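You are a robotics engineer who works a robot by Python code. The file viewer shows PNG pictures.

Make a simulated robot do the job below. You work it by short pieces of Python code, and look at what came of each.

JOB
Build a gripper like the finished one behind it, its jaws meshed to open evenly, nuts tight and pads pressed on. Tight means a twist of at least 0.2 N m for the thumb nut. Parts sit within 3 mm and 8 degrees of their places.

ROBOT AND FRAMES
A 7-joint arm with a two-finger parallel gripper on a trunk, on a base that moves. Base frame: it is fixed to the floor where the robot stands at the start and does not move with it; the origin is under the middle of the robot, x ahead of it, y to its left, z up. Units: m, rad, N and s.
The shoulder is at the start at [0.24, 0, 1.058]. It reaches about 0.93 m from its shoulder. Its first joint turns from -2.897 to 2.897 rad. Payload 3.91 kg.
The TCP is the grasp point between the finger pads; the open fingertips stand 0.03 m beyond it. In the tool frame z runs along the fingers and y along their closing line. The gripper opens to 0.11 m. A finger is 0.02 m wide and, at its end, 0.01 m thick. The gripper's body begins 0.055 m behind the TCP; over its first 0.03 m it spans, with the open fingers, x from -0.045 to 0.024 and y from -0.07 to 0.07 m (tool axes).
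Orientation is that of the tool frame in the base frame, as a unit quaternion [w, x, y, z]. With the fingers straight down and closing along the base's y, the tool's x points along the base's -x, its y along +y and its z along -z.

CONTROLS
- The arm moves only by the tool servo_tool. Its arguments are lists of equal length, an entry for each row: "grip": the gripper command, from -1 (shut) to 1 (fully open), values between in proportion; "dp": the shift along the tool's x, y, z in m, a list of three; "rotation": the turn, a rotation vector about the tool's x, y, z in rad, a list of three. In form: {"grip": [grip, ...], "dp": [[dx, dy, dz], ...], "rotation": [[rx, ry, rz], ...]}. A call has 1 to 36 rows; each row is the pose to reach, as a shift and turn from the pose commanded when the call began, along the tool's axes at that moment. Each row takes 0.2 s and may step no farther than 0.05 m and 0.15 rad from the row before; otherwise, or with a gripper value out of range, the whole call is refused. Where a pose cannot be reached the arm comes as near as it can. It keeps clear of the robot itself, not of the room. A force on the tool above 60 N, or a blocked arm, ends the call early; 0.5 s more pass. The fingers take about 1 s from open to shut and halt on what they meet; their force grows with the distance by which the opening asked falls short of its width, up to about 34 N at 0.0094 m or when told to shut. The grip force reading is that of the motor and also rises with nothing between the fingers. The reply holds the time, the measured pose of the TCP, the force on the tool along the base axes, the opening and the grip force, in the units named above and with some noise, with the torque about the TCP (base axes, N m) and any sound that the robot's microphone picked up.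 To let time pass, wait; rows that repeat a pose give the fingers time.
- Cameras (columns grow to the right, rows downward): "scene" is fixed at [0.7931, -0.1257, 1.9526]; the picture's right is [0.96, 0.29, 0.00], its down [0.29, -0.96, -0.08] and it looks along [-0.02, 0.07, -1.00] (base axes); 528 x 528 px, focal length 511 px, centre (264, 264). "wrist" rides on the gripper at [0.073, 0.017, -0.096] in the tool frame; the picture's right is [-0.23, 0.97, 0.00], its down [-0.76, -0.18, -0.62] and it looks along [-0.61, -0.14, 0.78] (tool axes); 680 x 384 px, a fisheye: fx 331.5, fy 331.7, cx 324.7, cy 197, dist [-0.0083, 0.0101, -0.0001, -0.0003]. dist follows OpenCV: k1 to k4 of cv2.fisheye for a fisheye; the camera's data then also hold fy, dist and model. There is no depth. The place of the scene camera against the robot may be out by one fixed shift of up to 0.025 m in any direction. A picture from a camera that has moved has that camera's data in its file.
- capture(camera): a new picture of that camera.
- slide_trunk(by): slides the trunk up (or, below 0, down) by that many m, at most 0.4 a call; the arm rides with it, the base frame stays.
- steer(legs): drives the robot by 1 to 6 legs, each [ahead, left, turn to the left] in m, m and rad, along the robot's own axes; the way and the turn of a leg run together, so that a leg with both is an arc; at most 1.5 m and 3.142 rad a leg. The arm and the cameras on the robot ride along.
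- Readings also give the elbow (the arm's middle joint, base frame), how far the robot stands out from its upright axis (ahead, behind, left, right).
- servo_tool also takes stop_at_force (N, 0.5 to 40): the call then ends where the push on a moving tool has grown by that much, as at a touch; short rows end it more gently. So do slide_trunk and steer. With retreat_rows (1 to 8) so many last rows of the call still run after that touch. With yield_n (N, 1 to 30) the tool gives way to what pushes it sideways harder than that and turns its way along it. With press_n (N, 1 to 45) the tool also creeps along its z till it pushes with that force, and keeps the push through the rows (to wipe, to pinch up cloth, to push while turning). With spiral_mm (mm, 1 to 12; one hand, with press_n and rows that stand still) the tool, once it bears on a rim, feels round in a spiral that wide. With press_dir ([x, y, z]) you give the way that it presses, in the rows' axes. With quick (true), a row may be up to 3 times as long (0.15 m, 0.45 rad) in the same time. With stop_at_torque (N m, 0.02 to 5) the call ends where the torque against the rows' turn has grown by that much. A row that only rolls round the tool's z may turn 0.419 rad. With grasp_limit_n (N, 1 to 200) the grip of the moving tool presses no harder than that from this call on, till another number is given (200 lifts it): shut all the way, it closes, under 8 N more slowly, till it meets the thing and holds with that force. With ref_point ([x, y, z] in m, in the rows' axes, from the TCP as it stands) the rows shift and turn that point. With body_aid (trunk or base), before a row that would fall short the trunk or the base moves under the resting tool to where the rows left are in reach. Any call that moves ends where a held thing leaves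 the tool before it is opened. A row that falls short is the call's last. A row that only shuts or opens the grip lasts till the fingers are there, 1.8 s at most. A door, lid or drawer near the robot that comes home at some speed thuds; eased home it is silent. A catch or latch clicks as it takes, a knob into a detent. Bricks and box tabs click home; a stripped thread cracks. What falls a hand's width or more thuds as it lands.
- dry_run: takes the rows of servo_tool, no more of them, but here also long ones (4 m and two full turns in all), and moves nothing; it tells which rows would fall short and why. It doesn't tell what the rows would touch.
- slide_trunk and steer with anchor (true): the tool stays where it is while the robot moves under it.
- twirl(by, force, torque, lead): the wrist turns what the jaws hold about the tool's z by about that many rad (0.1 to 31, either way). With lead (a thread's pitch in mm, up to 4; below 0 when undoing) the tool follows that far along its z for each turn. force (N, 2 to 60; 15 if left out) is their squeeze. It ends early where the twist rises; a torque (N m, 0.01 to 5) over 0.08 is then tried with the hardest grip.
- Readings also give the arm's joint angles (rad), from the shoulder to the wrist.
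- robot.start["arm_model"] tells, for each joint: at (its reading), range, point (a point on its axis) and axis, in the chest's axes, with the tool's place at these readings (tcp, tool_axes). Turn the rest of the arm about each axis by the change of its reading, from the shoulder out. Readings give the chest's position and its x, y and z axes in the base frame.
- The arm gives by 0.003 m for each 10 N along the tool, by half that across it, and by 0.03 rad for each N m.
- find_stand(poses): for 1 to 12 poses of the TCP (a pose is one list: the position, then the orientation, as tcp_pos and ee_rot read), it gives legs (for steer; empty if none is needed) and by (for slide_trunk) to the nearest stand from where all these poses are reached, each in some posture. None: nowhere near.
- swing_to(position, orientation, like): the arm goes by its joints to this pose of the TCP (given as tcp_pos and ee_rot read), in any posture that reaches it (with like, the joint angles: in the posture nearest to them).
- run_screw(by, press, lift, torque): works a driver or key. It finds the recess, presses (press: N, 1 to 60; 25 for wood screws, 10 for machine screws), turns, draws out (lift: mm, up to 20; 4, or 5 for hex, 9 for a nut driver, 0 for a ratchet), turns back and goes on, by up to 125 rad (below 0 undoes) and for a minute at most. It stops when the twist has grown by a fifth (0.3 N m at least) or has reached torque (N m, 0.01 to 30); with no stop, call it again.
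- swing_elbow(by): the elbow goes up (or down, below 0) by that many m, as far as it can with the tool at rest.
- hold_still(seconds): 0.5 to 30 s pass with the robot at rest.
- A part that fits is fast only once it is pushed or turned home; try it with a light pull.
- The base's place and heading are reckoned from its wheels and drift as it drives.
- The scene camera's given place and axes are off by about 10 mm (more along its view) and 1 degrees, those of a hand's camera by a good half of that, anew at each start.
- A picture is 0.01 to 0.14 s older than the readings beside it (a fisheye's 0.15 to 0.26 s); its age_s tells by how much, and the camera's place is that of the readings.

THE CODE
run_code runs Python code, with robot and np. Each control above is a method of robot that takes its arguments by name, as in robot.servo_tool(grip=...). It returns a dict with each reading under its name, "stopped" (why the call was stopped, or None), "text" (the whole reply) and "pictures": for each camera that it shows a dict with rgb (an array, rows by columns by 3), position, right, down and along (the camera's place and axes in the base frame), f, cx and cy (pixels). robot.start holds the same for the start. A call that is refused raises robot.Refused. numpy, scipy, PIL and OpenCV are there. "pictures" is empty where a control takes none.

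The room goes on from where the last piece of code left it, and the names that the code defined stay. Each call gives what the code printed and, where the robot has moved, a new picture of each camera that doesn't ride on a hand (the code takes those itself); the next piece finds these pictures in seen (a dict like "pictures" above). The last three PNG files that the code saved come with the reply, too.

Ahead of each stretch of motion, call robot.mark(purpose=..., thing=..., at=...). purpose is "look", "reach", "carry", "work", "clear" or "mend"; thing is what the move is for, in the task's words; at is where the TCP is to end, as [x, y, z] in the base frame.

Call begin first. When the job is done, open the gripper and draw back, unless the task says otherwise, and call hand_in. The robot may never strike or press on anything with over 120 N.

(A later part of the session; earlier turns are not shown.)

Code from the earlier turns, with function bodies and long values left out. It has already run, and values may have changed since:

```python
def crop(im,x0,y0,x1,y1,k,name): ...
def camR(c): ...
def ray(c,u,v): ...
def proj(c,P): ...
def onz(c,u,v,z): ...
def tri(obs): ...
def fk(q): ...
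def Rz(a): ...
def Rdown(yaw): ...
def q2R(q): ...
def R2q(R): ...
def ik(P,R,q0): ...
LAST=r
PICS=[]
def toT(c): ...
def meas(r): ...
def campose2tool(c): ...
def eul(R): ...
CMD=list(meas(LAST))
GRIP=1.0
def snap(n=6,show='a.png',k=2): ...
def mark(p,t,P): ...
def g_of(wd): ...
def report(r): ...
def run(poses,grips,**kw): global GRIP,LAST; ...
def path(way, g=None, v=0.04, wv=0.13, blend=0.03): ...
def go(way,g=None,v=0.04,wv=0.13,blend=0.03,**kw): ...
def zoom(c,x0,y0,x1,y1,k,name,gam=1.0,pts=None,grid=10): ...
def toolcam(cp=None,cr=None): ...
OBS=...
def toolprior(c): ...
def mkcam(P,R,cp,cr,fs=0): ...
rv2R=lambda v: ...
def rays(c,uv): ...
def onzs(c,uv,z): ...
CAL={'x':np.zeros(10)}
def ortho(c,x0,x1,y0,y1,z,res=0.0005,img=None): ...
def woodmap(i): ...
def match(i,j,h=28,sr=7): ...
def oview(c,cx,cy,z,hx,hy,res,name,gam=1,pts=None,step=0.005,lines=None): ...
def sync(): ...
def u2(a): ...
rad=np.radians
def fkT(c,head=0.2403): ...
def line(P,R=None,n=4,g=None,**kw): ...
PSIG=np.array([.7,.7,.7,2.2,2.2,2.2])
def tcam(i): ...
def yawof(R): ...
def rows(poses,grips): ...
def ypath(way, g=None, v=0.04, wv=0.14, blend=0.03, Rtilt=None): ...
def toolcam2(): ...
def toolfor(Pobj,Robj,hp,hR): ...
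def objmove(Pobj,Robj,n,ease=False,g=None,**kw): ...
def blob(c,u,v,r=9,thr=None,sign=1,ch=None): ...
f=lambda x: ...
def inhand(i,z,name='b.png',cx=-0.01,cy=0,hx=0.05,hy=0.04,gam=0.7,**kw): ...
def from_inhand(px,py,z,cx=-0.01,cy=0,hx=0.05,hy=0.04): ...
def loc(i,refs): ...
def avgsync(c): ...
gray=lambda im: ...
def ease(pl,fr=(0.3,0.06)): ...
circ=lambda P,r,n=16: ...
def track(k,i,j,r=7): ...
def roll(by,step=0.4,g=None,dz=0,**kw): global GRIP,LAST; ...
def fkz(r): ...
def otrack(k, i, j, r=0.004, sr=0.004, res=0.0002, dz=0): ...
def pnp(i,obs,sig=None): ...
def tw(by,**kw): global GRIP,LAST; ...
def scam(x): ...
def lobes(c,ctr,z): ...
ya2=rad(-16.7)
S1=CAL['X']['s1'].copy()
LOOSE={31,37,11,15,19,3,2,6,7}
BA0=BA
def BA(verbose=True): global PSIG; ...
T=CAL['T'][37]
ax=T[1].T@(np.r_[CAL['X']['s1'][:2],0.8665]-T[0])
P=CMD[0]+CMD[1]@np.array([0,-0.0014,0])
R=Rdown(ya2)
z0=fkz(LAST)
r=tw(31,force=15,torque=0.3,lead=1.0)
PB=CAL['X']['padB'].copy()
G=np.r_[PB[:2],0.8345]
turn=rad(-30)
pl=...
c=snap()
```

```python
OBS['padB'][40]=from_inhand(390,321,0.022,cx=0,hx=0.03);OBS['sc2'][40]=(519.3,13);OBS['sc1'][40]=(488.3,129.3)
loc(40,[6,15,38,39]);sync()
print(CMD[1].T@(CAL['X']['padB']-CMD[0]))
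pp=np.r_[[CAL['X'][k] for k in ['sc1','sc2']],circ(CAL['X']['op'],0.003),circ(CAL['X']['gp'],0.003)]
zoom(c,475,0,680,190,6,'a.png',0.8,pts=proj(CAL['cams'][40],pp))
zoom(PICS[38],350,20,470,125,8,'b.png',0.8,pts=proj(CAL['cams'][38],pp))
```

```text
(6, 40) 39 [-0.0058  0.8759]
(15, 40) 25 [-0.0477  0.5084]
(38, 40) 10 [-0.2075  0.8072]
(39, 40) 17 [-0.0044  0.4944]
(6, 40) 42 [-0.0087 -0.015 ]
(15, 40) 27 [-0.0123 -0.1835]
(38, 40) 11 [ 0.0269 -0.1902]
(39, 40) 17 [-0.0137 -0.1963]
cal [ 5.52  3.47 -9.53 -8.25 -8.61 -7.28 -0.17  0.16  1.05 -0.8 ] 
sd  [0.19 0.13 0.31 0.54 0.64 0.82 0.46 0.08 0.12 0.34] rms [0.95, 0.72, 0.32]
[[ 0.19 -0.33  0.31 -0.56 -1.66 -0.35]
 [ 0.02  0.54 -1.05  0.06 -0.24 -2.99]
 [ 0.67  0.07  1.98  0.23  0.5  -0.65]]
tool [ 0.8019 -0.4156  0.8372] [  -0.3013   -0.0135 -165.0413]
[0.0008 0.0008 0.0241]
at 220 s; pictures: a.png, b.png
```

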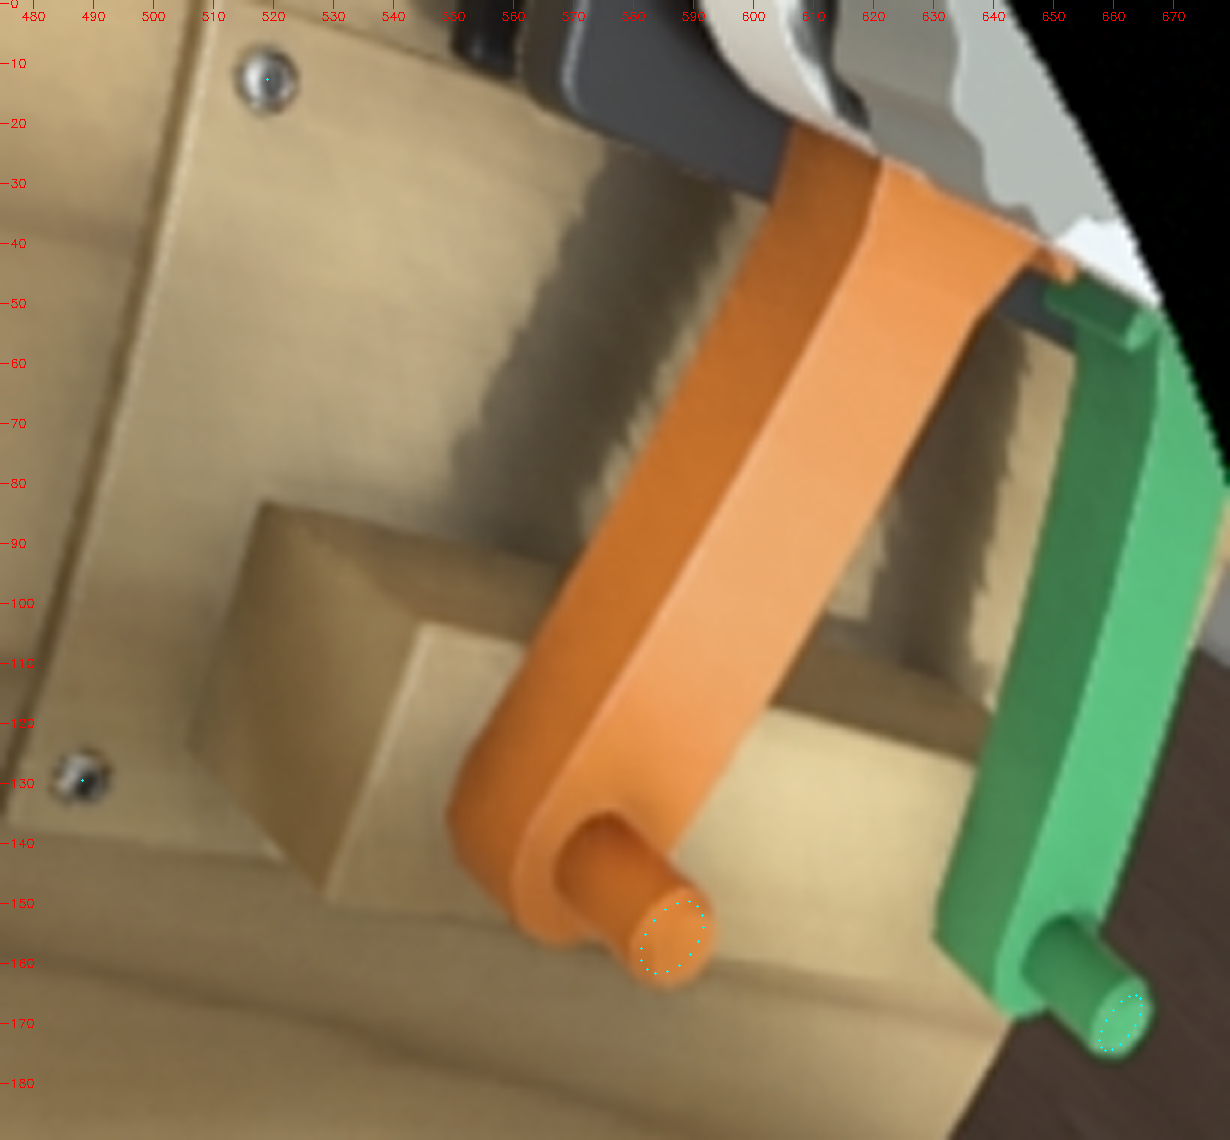

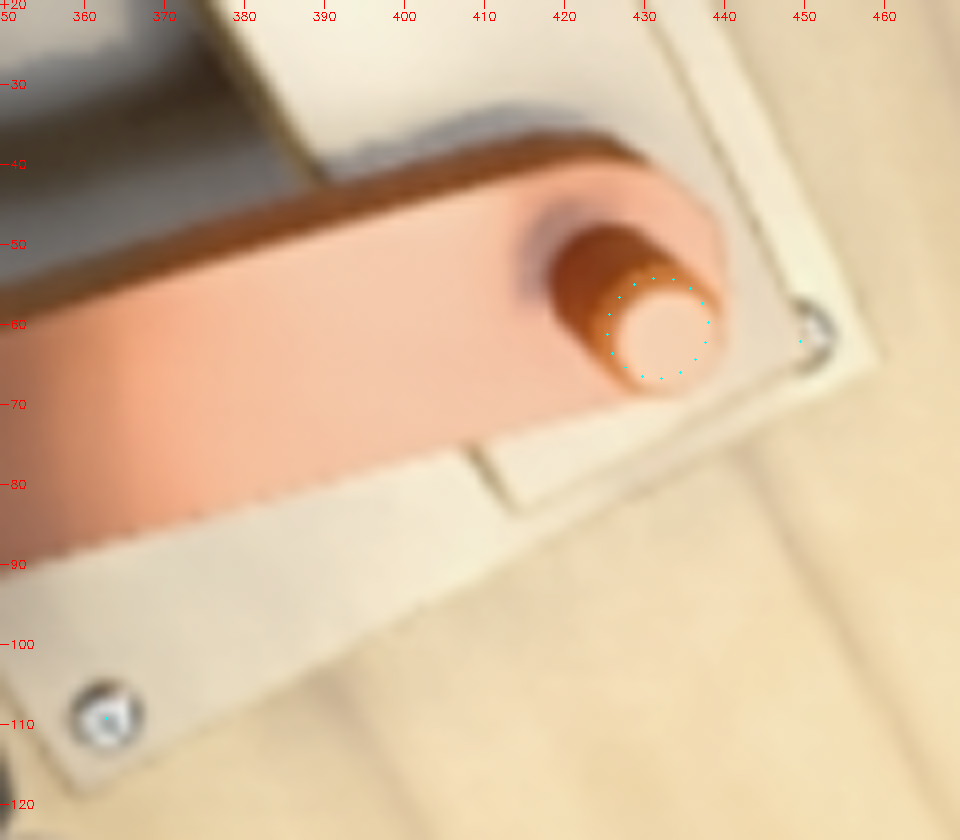

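```python
OBS['op'][40]=(587.3,156.3);OBS['gp'][40]=(662,170.5);OBS['op'][38]=(432.8,62.3);OBS['op'].pop(10)
LOOSE.add(40);BA(False);sync();CMD[0][2]=0.8352
PB=CAL['X']['padB'].copy();yp=rad(-165.5);R=Rdown(yp);P=np.r_[PB[:2],0.833]
run([(P,R),(P,R)],[g_of(0.03),-1],grasp_limit_n=20)
c=snap(show=None);inhand(41,0.020,'b.png',cx=0,hx=0.03,gam=0.5)
GP=CAL['X']['gp'].copy();H=GP+[0,0,0.034+0.007]
pl=ease(ypath([(CMD[0]+[0,0,0.03],0),(np.r_[CMD[0][:2]*0.7+H[:2]*0.3,0.905],0),(np.r_[H[:2],0.904],0),(H,0)],v=0.025,blend=0.025))
mark('carry','pad',H)
run(*pl)
c=snap();inhand(42,0.020,'c.png',cx=0,hx=0.03,gam=0.5)
```

```text
t 221.3 P [ 0.8008 -0.4166  0.8351] rot [   0.5    -0.06 -165.48] cmd [ 0.8028 -0.4162  0.833 ] [  -0.    -0.  -165.5] F [-0.3  0.3 -0.3] M [0.032 0.003 0.01 ] w 0.0208 gf 18.0 q [1.201, 1.822, -1.745, 2.36, -1.517, 1.269, 0.881] stopped None
   joints allow a turn about the tool's z of : [2.094, -3.84]
pic 41 tool by cam [ 0.8003 -0.4158  0.8339] [   0.474    -0.0384 -165.4617] age 0.245
t 224.2 P [ 0.8338 -0.5965  0.8904] rot [   0.5    -0.06 -165.48] cmd [ 0.8326 -0.5958  0.8912] [  -0.    -0.  -165.5] F [ 0.6 -0.2 -1. ] M [-0.     0.041  0.02 ] w 0.0208 gf 18.6 q [1.546, 1.824, -1.614, 2.1, -1.375, 1.403, 0.284] stopped None
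   joints allow a turn about the tool's z of : [1.745, -3.316]
pic 42 tool by cam [ 0.8323 -0.5961  0.8904] [   0.4186   -0.1638 -165.5512] age 0.236
at 224 s; pictures: scene, b.png, a.png, c.png
```

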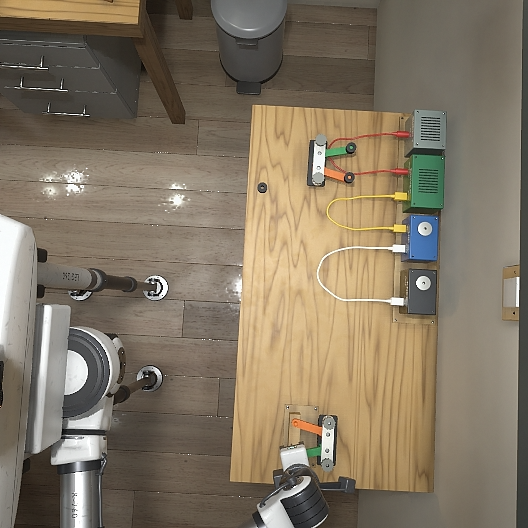

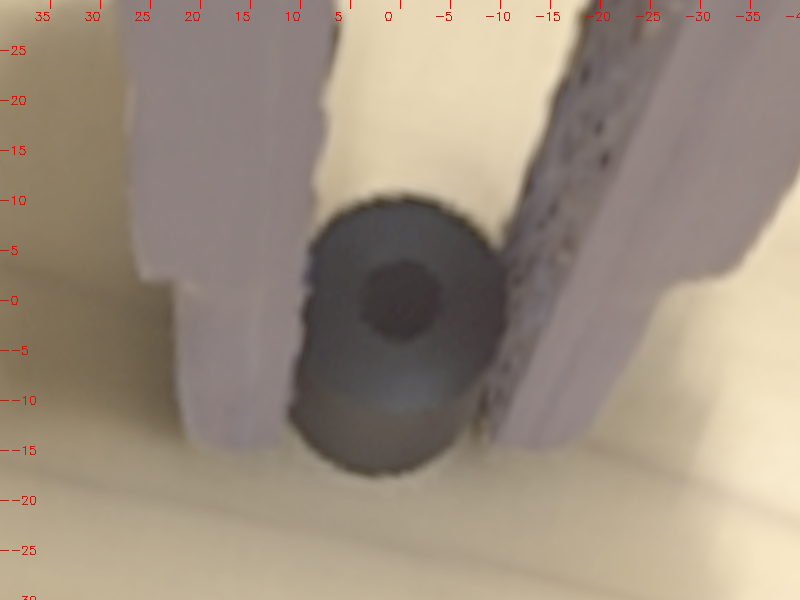

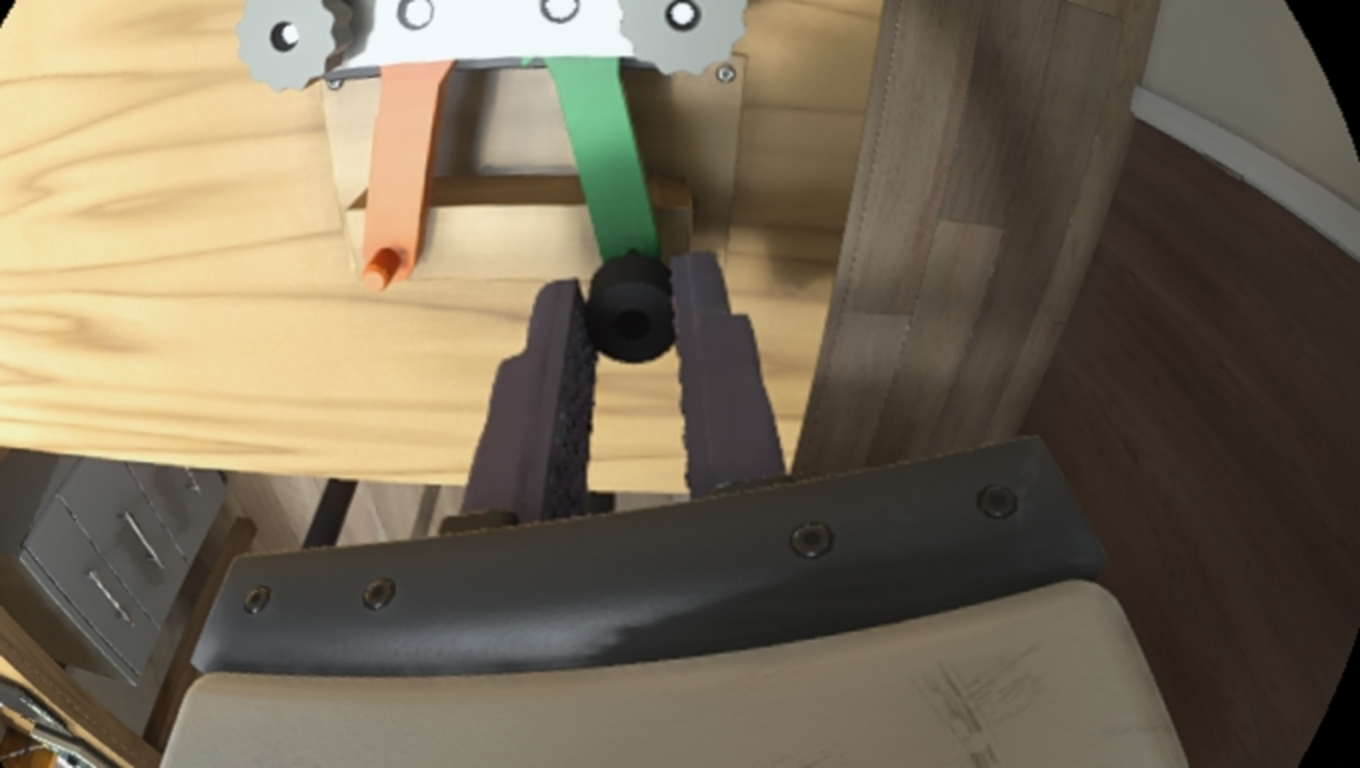

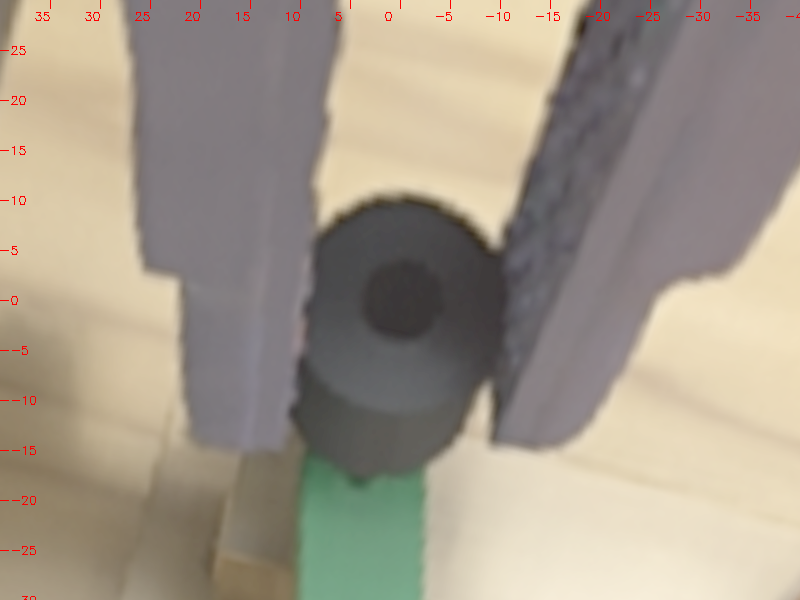

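```python
print([otrack(k,40,41) for k in ['sc1','sc2','op','gp']])
OBS['padB'][41]=from_inhand(401,300.5,0.020,cx=0,hx=0.03)
for k,uv in dict(sc4=(362.7,36.3),op=(186.5,139.5),s2=blob(c,340.5,7,thr=200)[0],p1=(207.3,5.5)).items(): OBS[k][42]=uv
BA(False);match(40,41);LOOSE.add(42);loc(42,[15,6,40]);sync()
T=CAL['T'][41];top=T[1].T@(CAL['X']['padB']-T[0]);print('pad top in hand',top)
hR=T[1].T@Rdown(yp);hp=top+hR@[0,0,0.014]
GP=CAL['X']['gp'].copy();print('pad bottom',CMD[0]+CMD[1]@hp,GP)
arm=[np.r_[(GP+u2(rad(14.6))*d+u2(rad(104.6))*s*(0.008-d*0.02))[:2],0.8375] for d in np.arange(0,0.05,0.004) for s in(1,-1)]
pp=np.r_[[CAL['X'][k] for k in ['sc4','sc2','p1','p2','s1','s2']],circ(CAL['X']['op'],0.003),circ(np.r_[GP[:2],0.8375],0.0038),arm]
zoom(c,115,0,385,160,5,'a.png',0.8,pts=proj(CAL['cams'][42],pp))
```

```text
[('sc1', 0.9), ('sc2', 0.97), ('op', 0.98), ('gp', 0.99)]
(40, 41) 56 [ 0.0278 -0.3038]
(15, 42) 39 [-0.4639  1.5247]
(6, 42) 26 [-0.1079  1.658 ]
(40, 42) 11 [-0.6084  2.1734]
(15, 42) 49 [0.0091 0.1021]
(6, 42) 32 [0.003  0.2523]
(40, 42) 17 [0.0103 0.1958]
cal [ 5.67  3.51 -9.7  -8.14 -8.82 -7.4  -0.    0.18  1.11 -0.49] 
sd  [0.18 0.13 0.3  0.53 0.62 0.81 0.45 0.08 0.11 0.33] rms [0.97, 0.75, 0.31]
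[[ 0.43  0.1   2.05  0.82  0.72 -0.92]
 [ 1.69 -0.23 -1.19 -0.53  1.61 -1.46]
 [-0.34 -0.   -0.07  1.58  2.18 -1.65]]
tool [ 0.8327 -0.5963  0.8903] [   0.2943    0.0424 -165.6118]
pad top in hand [ 0.0004 -0.0001  0.0199]
pad bottom [ 0.8331 -0.5961  0.8564] [ 0.8325 -0.5957  0.8506]
at 224 s; pictures: a.png
```

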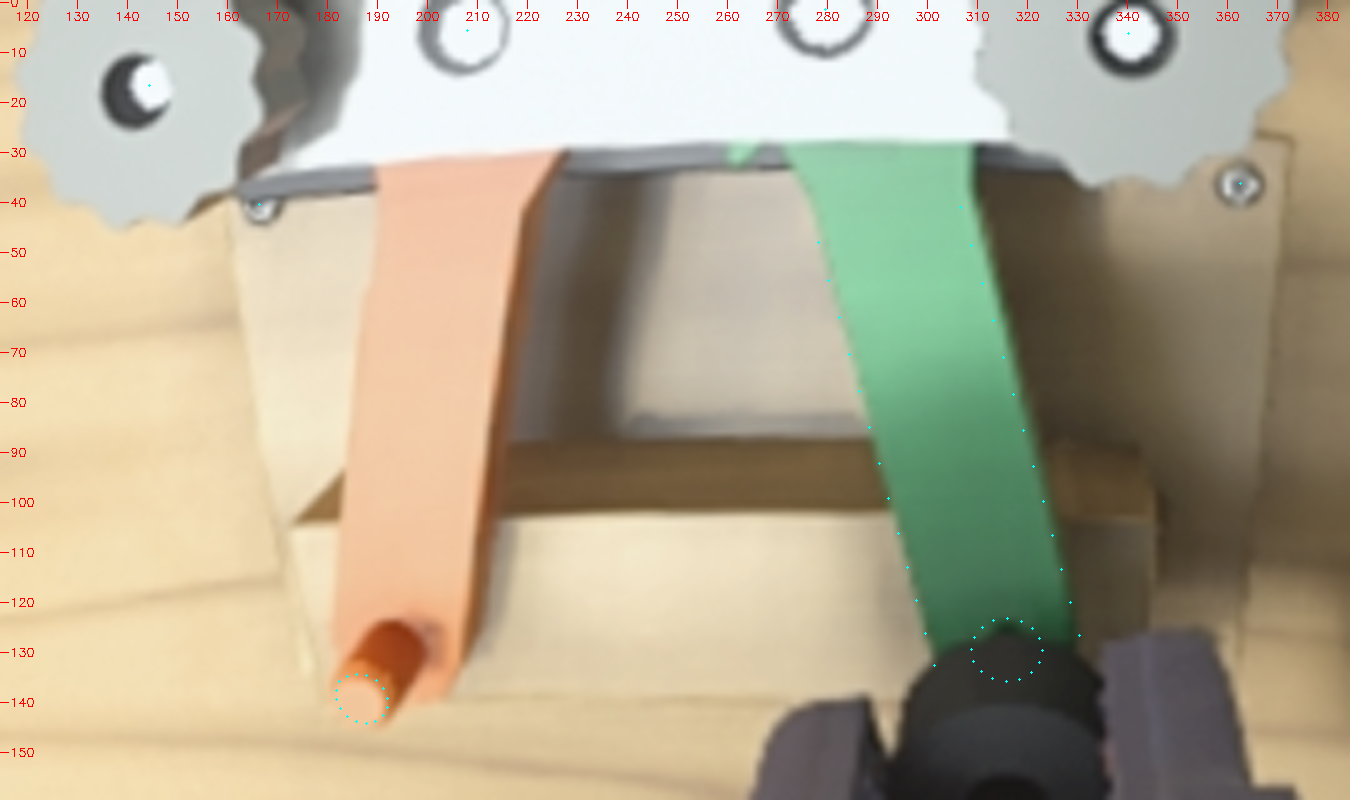

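```python
mark('carry','pad',toolfor(np.r_[GP[:2],0.838],Rdown(yp),hp,hR)[0])
z0=fkz(LAST)
zs=[0.8545,0.852,0.850,0.848,0.846,0.844,0.842,0.840,0.838,0.836]
run([toolfor(np.r_[GP[:2],z],Rdown(yp),hp,hR) for z in zs],[-1]*len(zs),stop_at_force=5,grasp_limit_n=200)
c=snap();inhand(43,0.020,'c.png',cx=0,hx=0.03,gam=0.5)
avgsync(c);print('pad bottom',CMD[0]+CMD[1]@hp,fkz(LAST)-z0)
```

```text
t 227.0 P [ 0.8331 -0.5962  0.873 ] rot [   0.5    -0.06 -165.48] cmd [ 0.8331 -0.5962  0.873 ] [   0.5    -0.06 -165.48] F [-0.2 -0.1  1.2] M [ 0.022 -0.036 -0.01 ] w 0.0205 gf 33.2 q [1.539, 1.803, -1.653, 2.107, -1.412, 1.379, 0.295] stopped stopped in row 10: the force on the tool changed by as much as was asked; the commanded pose now lies on the row's line, as far along as the tool got
   joints allow a turn about the tool's z of : [2.269, -3.316]
   heard : snap
   stopped in row 10 : the force on the tool changed by as much as was asked; the commanded pose now lies on the row's line, as far along as the tool got
pic 43 tool by cam [ 0.831  -0.5943  0.8725] [   0.4346   -0.1624 -165.6423] age 0.221
pad bottom [ 0.8325 -0.595   0.8388] [-0.0007  0.0011 -0.0186]
at 227 s; pictures: scene, a.png, c.png
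```

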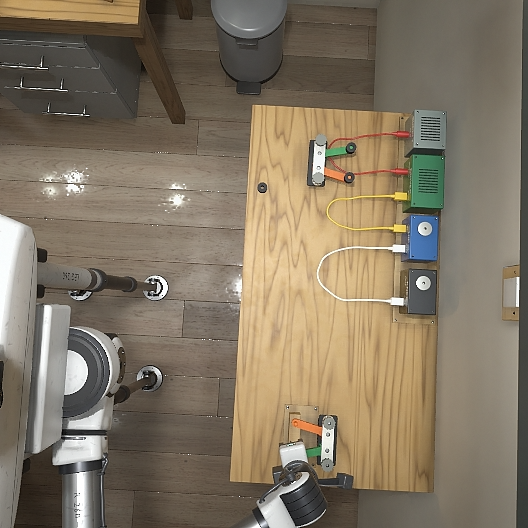

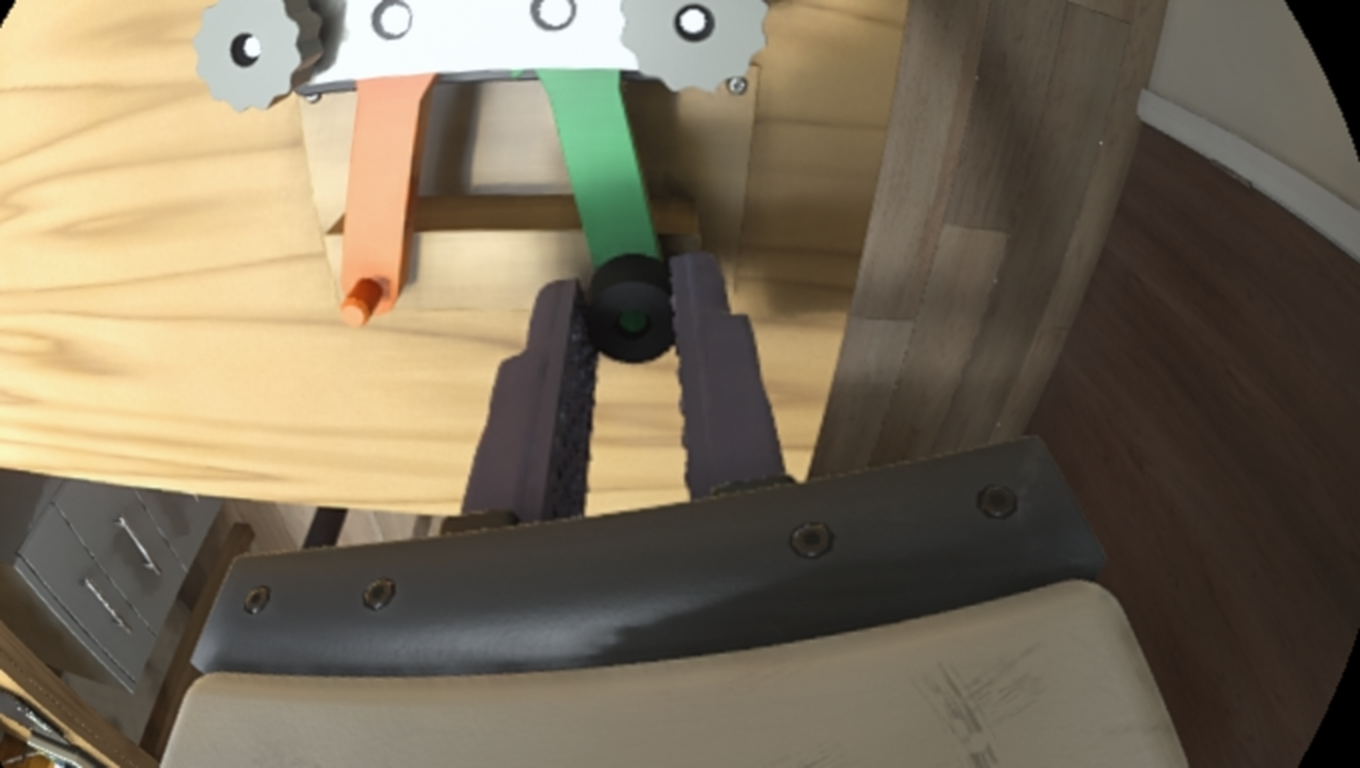

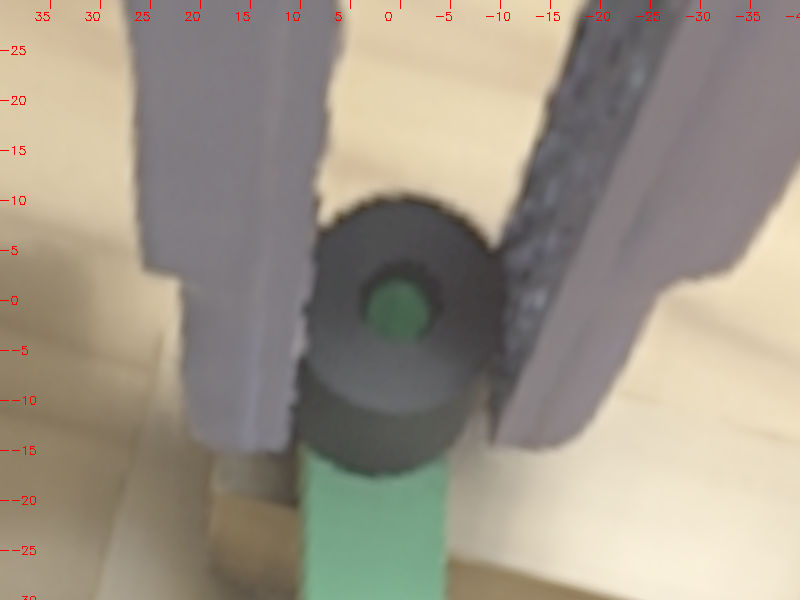

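```python
mark('work','pad',CMD[0])
Pseat=CMD[0].copy();Rs=CMD[1].copy();z0=fkz(LAST)
line(CMD[0]-[0,0,0.007],n=3,stop_at_force=15);print(fkz(LAST)-z0)
line(CMD[0]+[0,0,0.008],n=6,stop_at_force=3);print(fkz(LAST)-z0)
c=snap(show=None);inhand(44,0.020,'c.png',cx=0,hx=0.03,gam=0.5)
```

```text
t 228.4 P [ 0.8331 -0.5962  0.8729] rot [   0.68    0.09 -165.48] cmd [ 0.8331 -0.5962  0.8729] [   0.68    0.09 -165.48] F [0.2 0.7 3.2] M [ 0.007 -0.012  0.02 ] w 0.0205 gf 32.9 q [1.539, 1.805, -1.653, 2.107, -1.414, 1.377, 0.295] stopped stopped in row 3: the force on the tool changed by as much as was asked; the commanded pose now lies on the row's line, as far along as the tool got
   joints allow a turn about the tool's z of : [2.269, -3.316]
   stopped in row 3 : the force on the tool changed by as much as was asked; the commanded pose now lies on the row's line, as far along as the tool got
[ 0.0006 -0.0005  0.0004]
t 229.7 P [ 0.8325 -0.5949  0.8738] rot [   0.68    0.09 -165.48] cmd [ 0.8325 -0.5949  0.8738] [   0.68    0.09 -165.48] F [0.9 0.7 0.1] M [ 0.017 -0.056 -0.03 ] w 0.0205 gf 33.0 q [1.541, 1.806, -1.649, 2.107, -1.41, 1.379, 0.295] stopped stopped in row 4: the force on the tool changed by as much as was asked; the commanded pose now lies on the row's line, as far along as the tool got
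   joints allow a turn about the tool's z of : [2.269, -3.316]
   stopped in row 4 : the force on the tool changed by as much as was asked; the commanded pose now lies on the row's line, as far along as the tool got
[ 0.0003 -0.0006  0.002 ]
pic 44 tool by cam [ 0.8317 -0.5945  0.8757] [   0.651    -0.0822 -165.6677] age 0.222
at 230 s; pictures: scene, c.png
```

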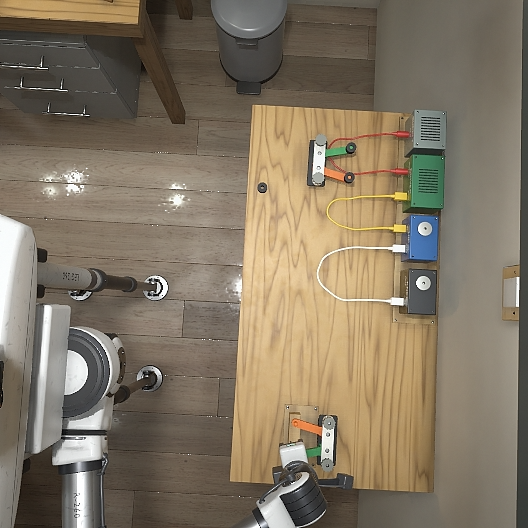

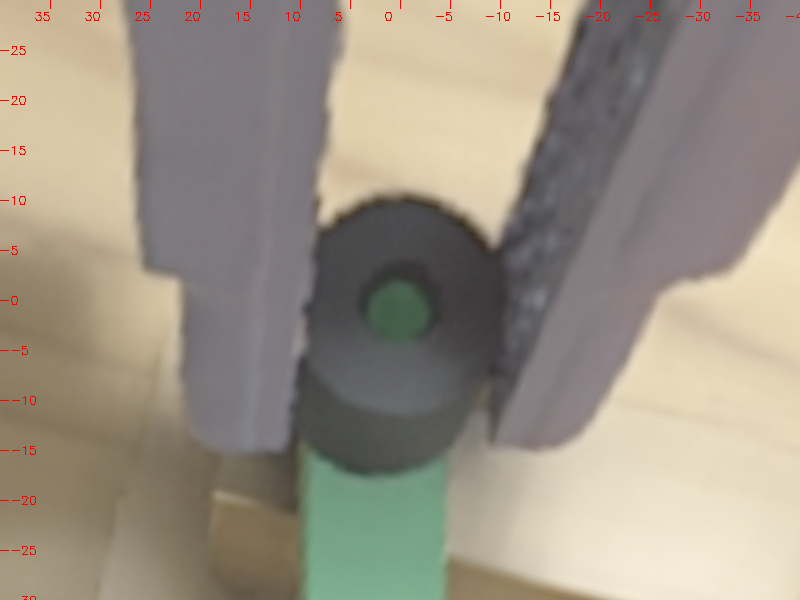

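```python
avgsync(c)
mark('clear','pad',CMD[0]+[0,0,0.03])
line(CMD[0]-[0,0,0.0015],n=1,g=g_of(0.04))
PA=CAL['X']['padA'].copy();print(PA)
G=np.r_[PA[:2],0.839];turn=rad(-29)
pl=ease(ypath([(CMD[0]+[0,0,0.04],0),(np.r_[G[:2]*0.2+CMD[0][:2]*0.8,0.915],turn*0.2),(np.r_[G[:2]*0.97+CMD[0][:2]*0.03,0.89],turn),(np.r_[G[:2],0.865],turn),(G,turn)],v=0.04,blend=0.03))
print(len(pl[0]),robot.dry_run(**rows(*pl))['text'])
mark('reach','second pad',G)
run(*pl)
c=snap();inhand(45,0.026,'c.png',cx=0,hx=0.03,gam=0.5)
```

```text
t 230.4 P [ 0.8337 -0.5958  0.8733] rot [   0.33   -0.04 -165.73] cmd [ 0.8321 -0.5947  0.8733] [   0.67    0.   -165.57] F [ 0.  -0.4  0.4] M [-0.007  0.012  0.   ] w 0.0405 gf 0.0 q [1.538, 1.803, -1.655, 2.105, -1.412, 1.377, 0.295] stopped None
   joints allow a turn about the tool's z of : [2.269, -3.316]
[ 0.7402 -0.021   0.8132]
20 every row is in reach
t 234.8 P [ 0.7399 -0.0221  0.8386] rot [  0.52   0.11 165.24] cmd [ 0.7402 -0.021   0.839 ] [  0.     0.   165.42] F [ 0.3  0.2 -0.4] M [-0.022 -0.005  0.02 ] w 0.0405 gf 0.0 q [0.002, 1.798, -1.778, 1.925, -1.417, 1.3, 2.138] stopped None
   joints allow a turn about the tool's z of : [0.873, -5.061]
pic 45 tool by cam [ 0.738  -0.0225  0.8376] [  0.5639   0.2703 165.2206] age 0.236
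at 235 s; pictures: scene, a.png, c.png
```

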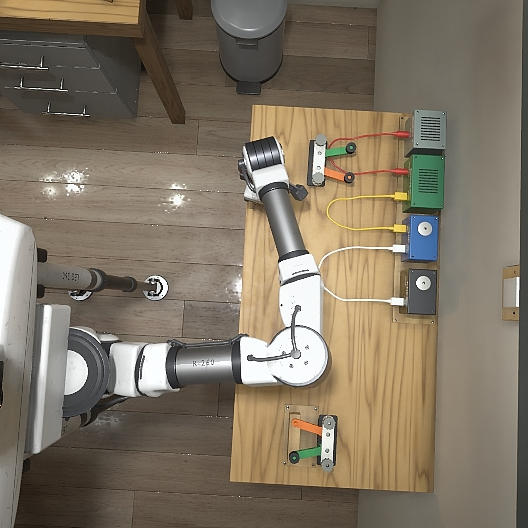

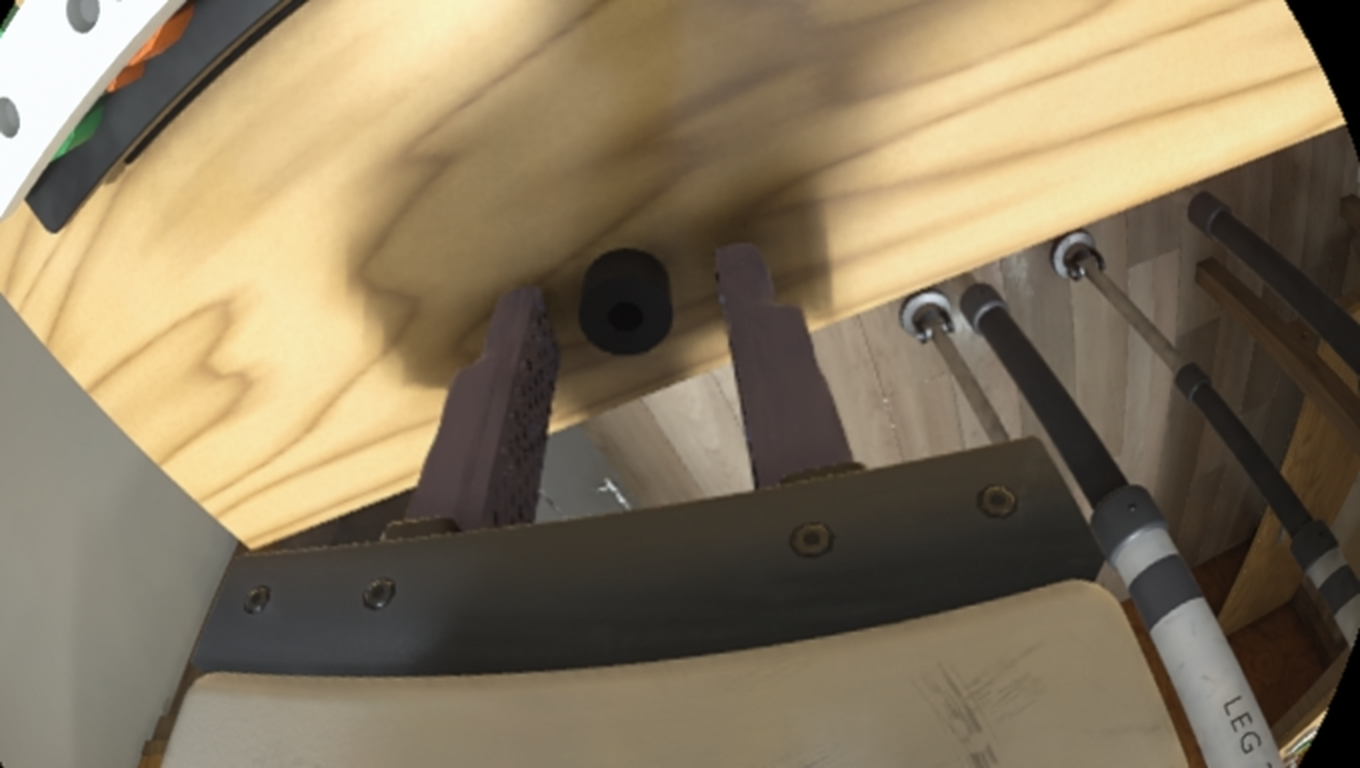

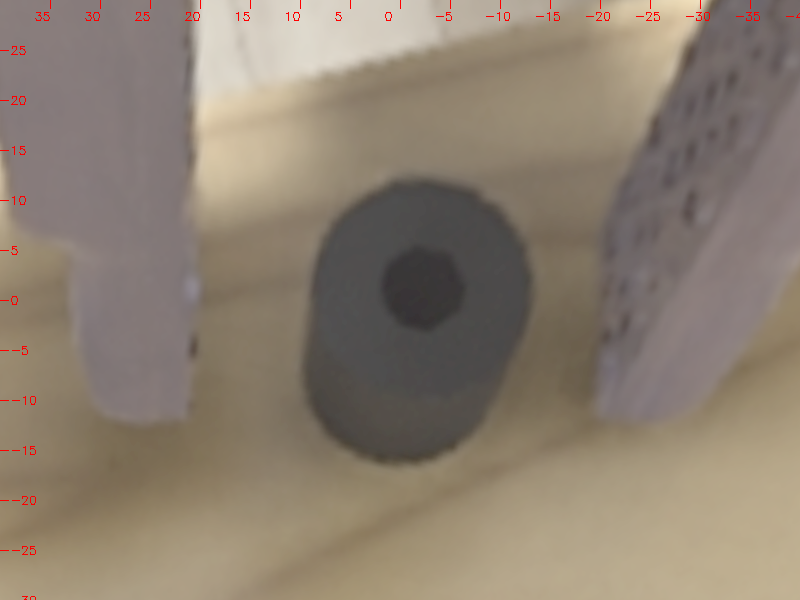

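```python
avgsync(c);tc=toolcam2()
t=onzs(tc,from_inhand(423,288,0.026,cx=0,hx=0.03),0.0252)[0];print(t)
yp=rad(165);R=Rdown(yp);P=CMD[0]+CMD[1]@t+[0,0,0.020]
run([(P,R),(P,R)],[g_of(0.031),-1],grasp_limit_n=20)
c=snap(show=None);inhand(46,0.020,'b.png',cx=0,hx=0.03,gam=0.5)
avgsync(c)
OP=CAL['X']['op'].copy();H=OP+[0,0,0.034+0.010];turn=yp-yawof(CMD[1])
pl=ease(ypath([(CMD[0]+[0,0,0.035],0),(np.r_[CMD[0][:2]*0.7+H[:2]*0.3,0.905],0),(np.r_[H[:2]*0.98+CMD[0][:2]*0.02,0.915],turn),(H,turn)],v=0.04,blend=0.035))
mark('carry','second pad',H)
run(*pl)
c=snap();inhand(47,0.020,'c.png',cx=0,hx=0.03,gam=0.5)
```

```text
[-0.0007 -0.0022  0.0252]
t 236.1 P [ 0.7383 -0.0209  0.833 ] rot [ -0.33   0.04 165.35] cmd [ 0.7386 -0.0201  0.8329] [  0.   0. 165.] F [-0.5 -0.7  0. ] M [-0.022 -0.005 -0.01 ] w 0.0209 gf 14.7 q [-0.009, 1.794, -1.789, 1.922, -1.433, 1.293, 2.149] stopped None
   joints allow a turn about the tool's z of : [0.873, -5.061]
pic 46 tool by cam [ 0.7387 -0.0198  0.8331] [ -0.1929   0.142  165.2421] age 0.232
t 240.0 P [ 0.8344 -0.5266  0.8929] rot [ -0.04  -0.33 164.9 ] cmd [ 0.8337 -0.5275  0.8941] [  0.   0. 165.] F [-0.2 -0.3 -0.3] M [-0.019  0.005  0.   ] w 0.0208 gf 19.9 q [1.435, 1.794, -1.574, 2.183, -1.388, 1.436, 1.004] stopped None
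   joints allow a turn about the tool's z of : [1.92, -4.014]
pic 47 tool by cam [ 0.8339 -0.5257  0.8926] [ -0.0357  -0.2778 164.7579] age 0.22
at 240 s; pictures: scene, b.png, a.png, c.png
```

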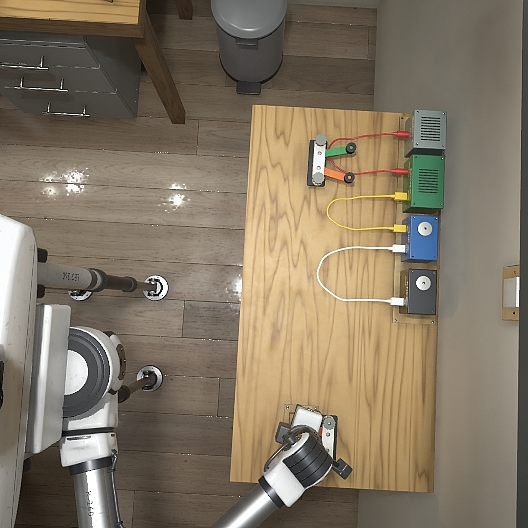

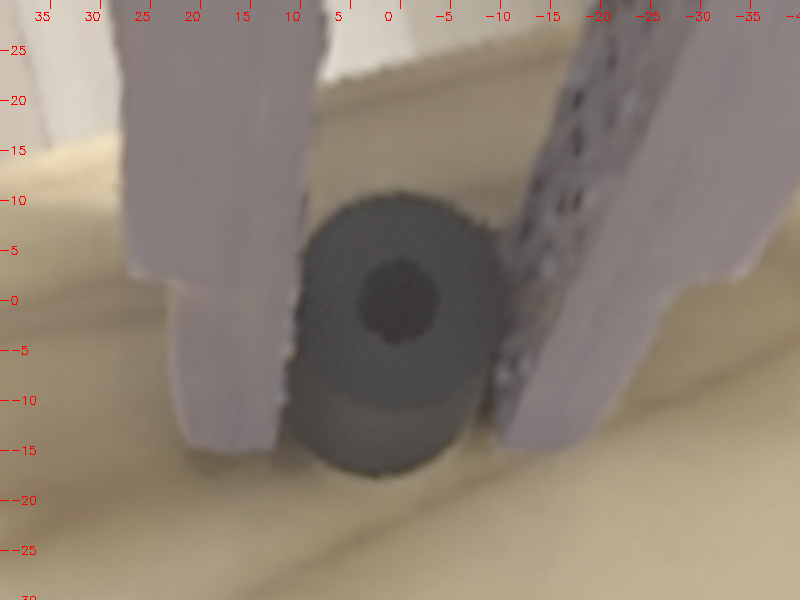

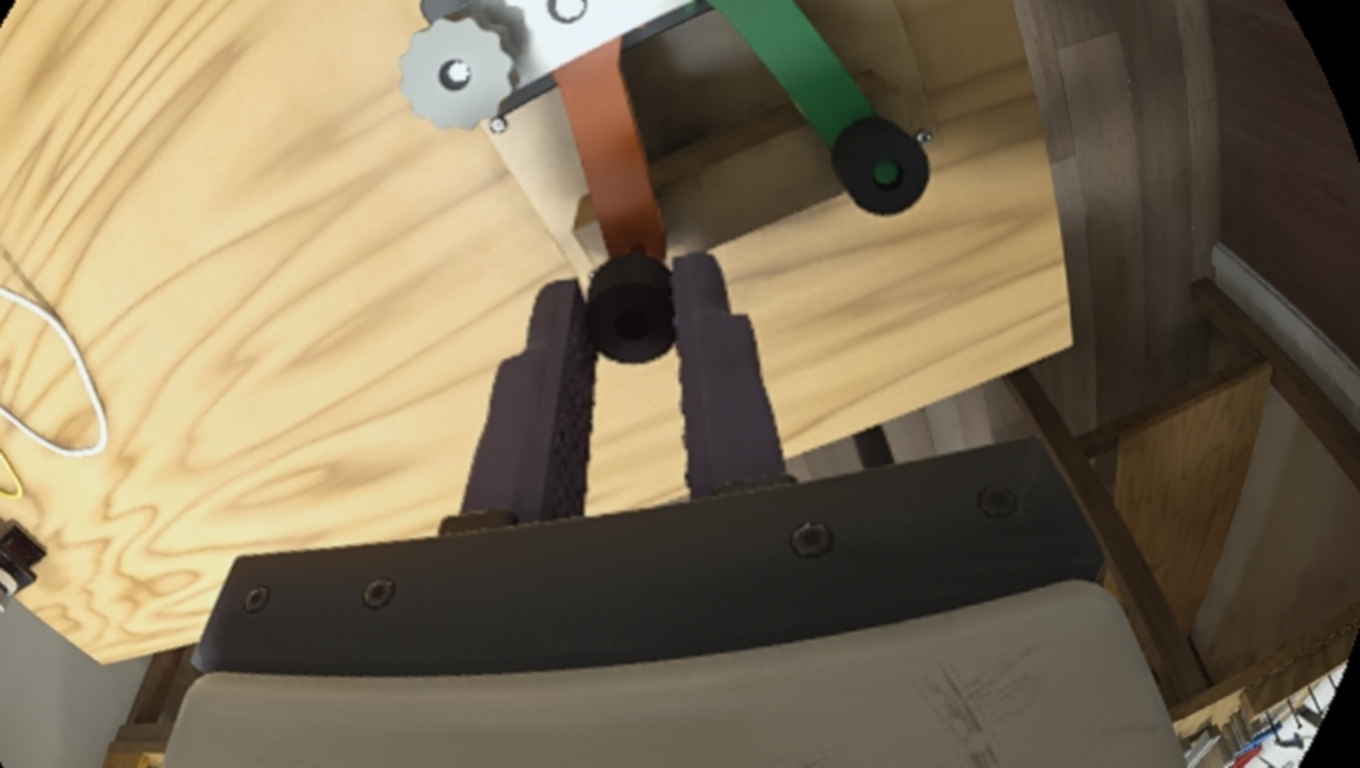

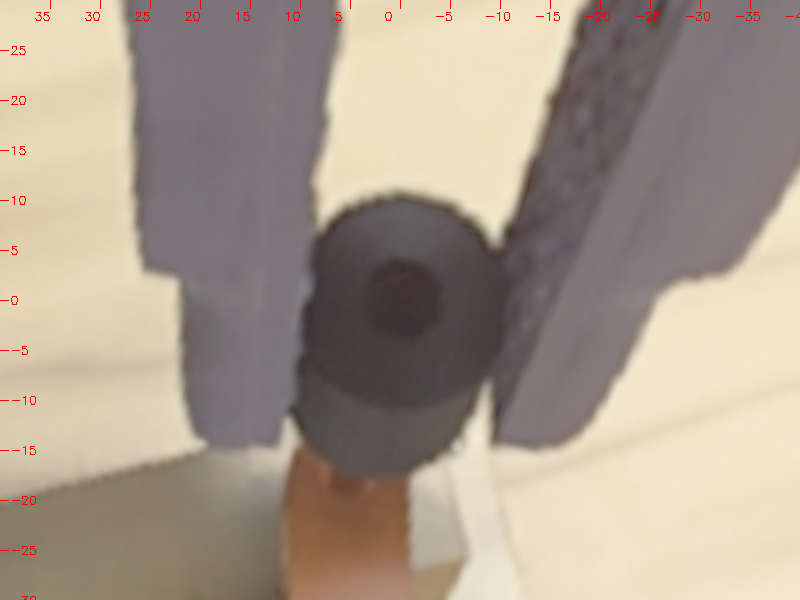

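```python
for k,uv in dict(sc2=(249,62.3),sc3=(462,68.3),s1=(229.3,35.8),p1=(283.3,2)).items(): OBS[k][47]=uv
LOOSE.add(47);loc(47,[6,7,42]);sync()
hR=np.eye(3);hp=np.array([0.0002,-0.0002,0.034])
OP=CAL['X']['op'].copy();print('pad bottom',CMD[0]+CMD[1]@hp,OP)
arm=[np.r_[(OP+u2(rad(-15.2))*d+u2(rad(74.8))*s*(0.008-d*0.02))[:2],0.8385] for d in np.arange(0,0.05,0.004) for s in(1,-1)]
pp=np.r_[[CAL['X'][k] for k in ['sc3','sc2','p1','s1']],circ(CAL['X']['gp'],0.003),circ(np.r_[OP[:2],0.8385],0.0038),arm]
zoom(c,195,0,475,160,5,'a.png',0.7,pts=proj(CAL['cams'][47],pp))
```

```text
(6, 47) 139 [-0.9052 -0.2173]
(7, 47) 99 [-1.068  -0.2752]
(42, 47) 35 [-0.5888 -0.47  ]
(6, 47) 145 [0.0011 0.0123]
(7, 47) 97 [ 0.0051 -0.0174]
(42, 47) 36 [ 0.0014 -0.2184]
cal [ 5.67  3.5  -9.72 -8.16 -8.79 -7.44 -0.03  0.18  1.12 -0.47] 
sd  [0.18 0.13 0.29 0.52 0.61 0.81 0.44 0.08 0.11 0.33] rms [0.97, 0.76, 0.3]
[[ 0.   -0.    0.   -0.    0.    0.  ]
 [ 0.   -0.    0.   -0.    0.   -0.  ]
 [ 0.33 -0.88  1.65 -0.37  0.02  2.12]]
tool [ 0.8345 -0.5271  0.8944] [ -0.0398  -0.2734 164.9483]
pad bottom [ 0.8347 -0.5268  0.8604] [ 0.8337 -0.5275  0.8501]
at 240 s; pictures: a.png
```

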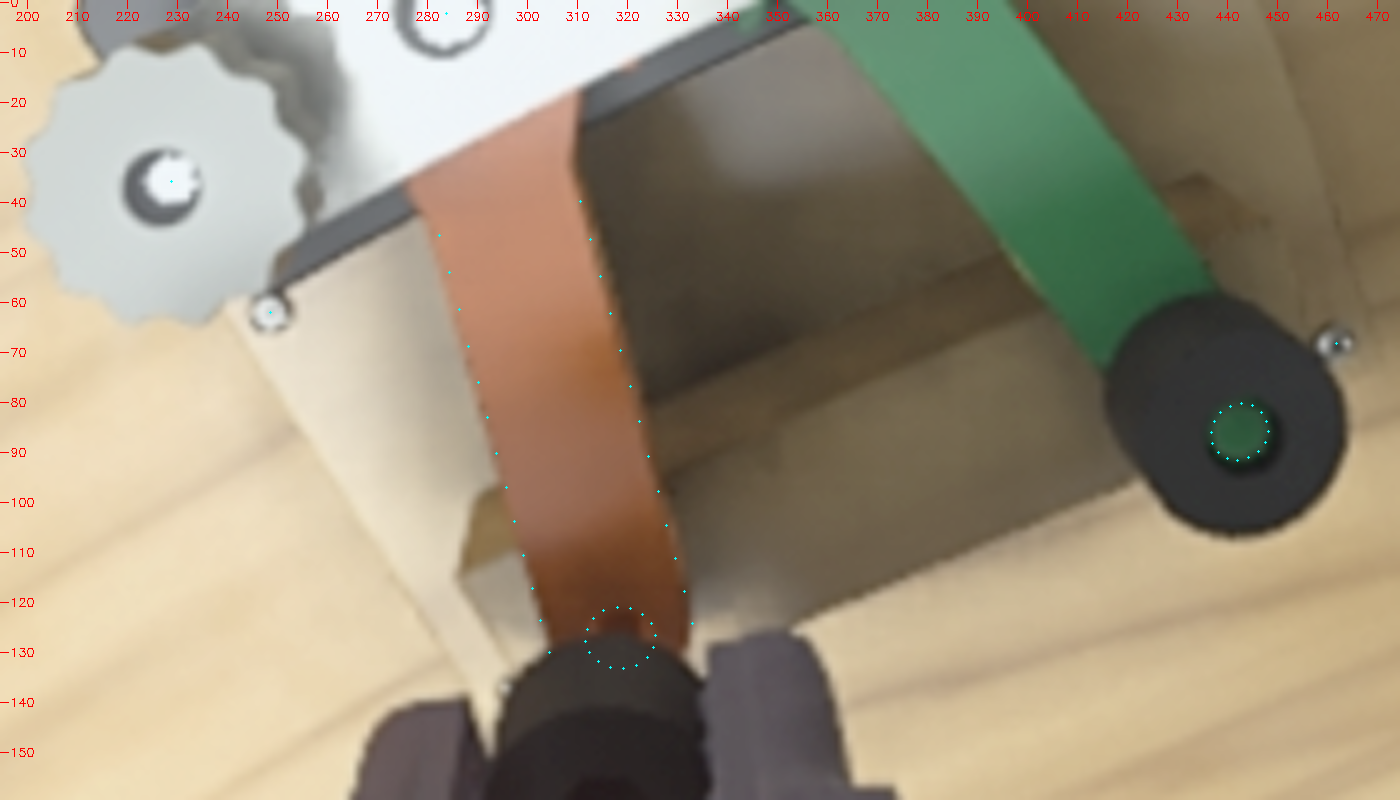

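```python
mark('carry','second pad',toolfor(np.r_[OP[:2],0.838],Rdown(yp),hp,hR)[0])
z0=fkz(LAST)
zs=[0.857,0.8535,0.851,0.8485,0.846,0.844,0.842,0.840,0.838,0.836]
r=run([toolfor(np.r_[OP[:2],z],Rdown(yp),hp,hR) for z in zs],[-1]*len(zs),stop_at_force=5,grasp_limit_n=200)
c=snap(show=None);inhand(48,0.020,'b.png',cx=0,hx=0.03,gam=0.5)
avgsync(c);pb=CMD[0]+CMD[1]@hp;print('pad bottom',pb,fkz(LAST)-z0)
if pb[2]<0.842:
    mark('work','second pad',CMD[0]);z0=fkz(LAST)
    line(CMD[0]-[0,0,0.007],n=3,stop_at_force=15);print(fkz(LAST)-z0)
    line(CMD[0]+[0,0,0.008],n=6,stop_at_force=3);print(fkz(LAST)-z0)
    c=snap();inhand(49,0.020,'c.png',cx=0,hx=0.03,gam=0.5)
```

```text
t 242.6 P [ 0.8334 -0.5277  0.873 ] rot [ -0.13   0.35 164.9 ] cmd [ 0.8334 -0.5277  0.873 ] [ -0.13   0.35 164.9 ] F [-0.9 -0.2  0.8] M [-0.019  0.005 -0.01 ] w 0.0204 gf 33.7 q [1.429, 1.775, -1.623, 2.192, -1.438, 1.412, 1.016] stopped stopped in row 10: the force on the tool changed by as much as was asked; the commanded pose now lies on the row's line, as far along as the tool got
   joints allow a turn about the tool's z of : [1.92, -4.014]
   heard : snap
   stopped in row 10 : the force on the tool changed by as much as was asked; the commanded pose now lies on the row's line, as far along as the tool got
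pic 48 tool by cam [ 0.8326 -0.5272  0.8724] [ -0.2313   0.5233 164.834 ] age 0.242
pad bottom [ 0.8333 -0.5275  0.8387] [-0.0013 -0.0011 -0.0207]
t 244.0 P [ 0.8336 -0.5276  0.8729] rot [  0.04   0.33 164.9 ] cmd [ 0.8336 -0.5276  0.8729] [  0.04   0.33 164.9 ] F [-2.6  0.5  3.1] M [-0.005  0.063  0.   ] w 0.0204 gf 33.7 q [1.426, 1.777, -1.625, 2.19, -1.436, 1.412, 1.016] stopped stopped in row 3: the force on the tool changed by as much as was asked; the commanded pose now lies on the row's line, as far along as the tool got
   joints allow a turn about the tool's z of : [1.92, -4.014]
   stopped in row 3 : the force on the tool changed by as much as was asked; the commanded pose now lies on the row's line, as far along as the tool got
[ 0.0003  0.0003 -0.0002]
t 245.6 P [ 0.8332 -0.5292  0.8756] rot [ -0.29   0.37 164.9 ] cmd [ 0.8332 -0.5292  0.8756] [ -0.29   0.37 164.9 ] F [ 0.6 -0.5 -0.8] M [-0.002 -0.01   0.01 ] w 0.0204 gf 33.0 q [1.431, 1.78, -1.618, 2.192, -1.431, 1.412, 1.012] stopped stopped in row 5: the force on the tool changed by as much as was asked; the commanded pose now lies on the row's line, as far along as the tool got
   joints allow a turn about the tool's z of : [1.92, -4.014]
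   heard : pop
   stopped in row 5 : the force on the tool changed by as much as was asked; the commanded pose now lies on the row's line, as far along as the tool got
[-0.0001 -0.0001  0.0026]
pic 49 tool by cam [ 0.8316 -0.5282  0.8748] [ -0.0841   0.4302 164.8477] age 0.229
at 246 s; pictures: scene, b.png, a.png, c.png
```

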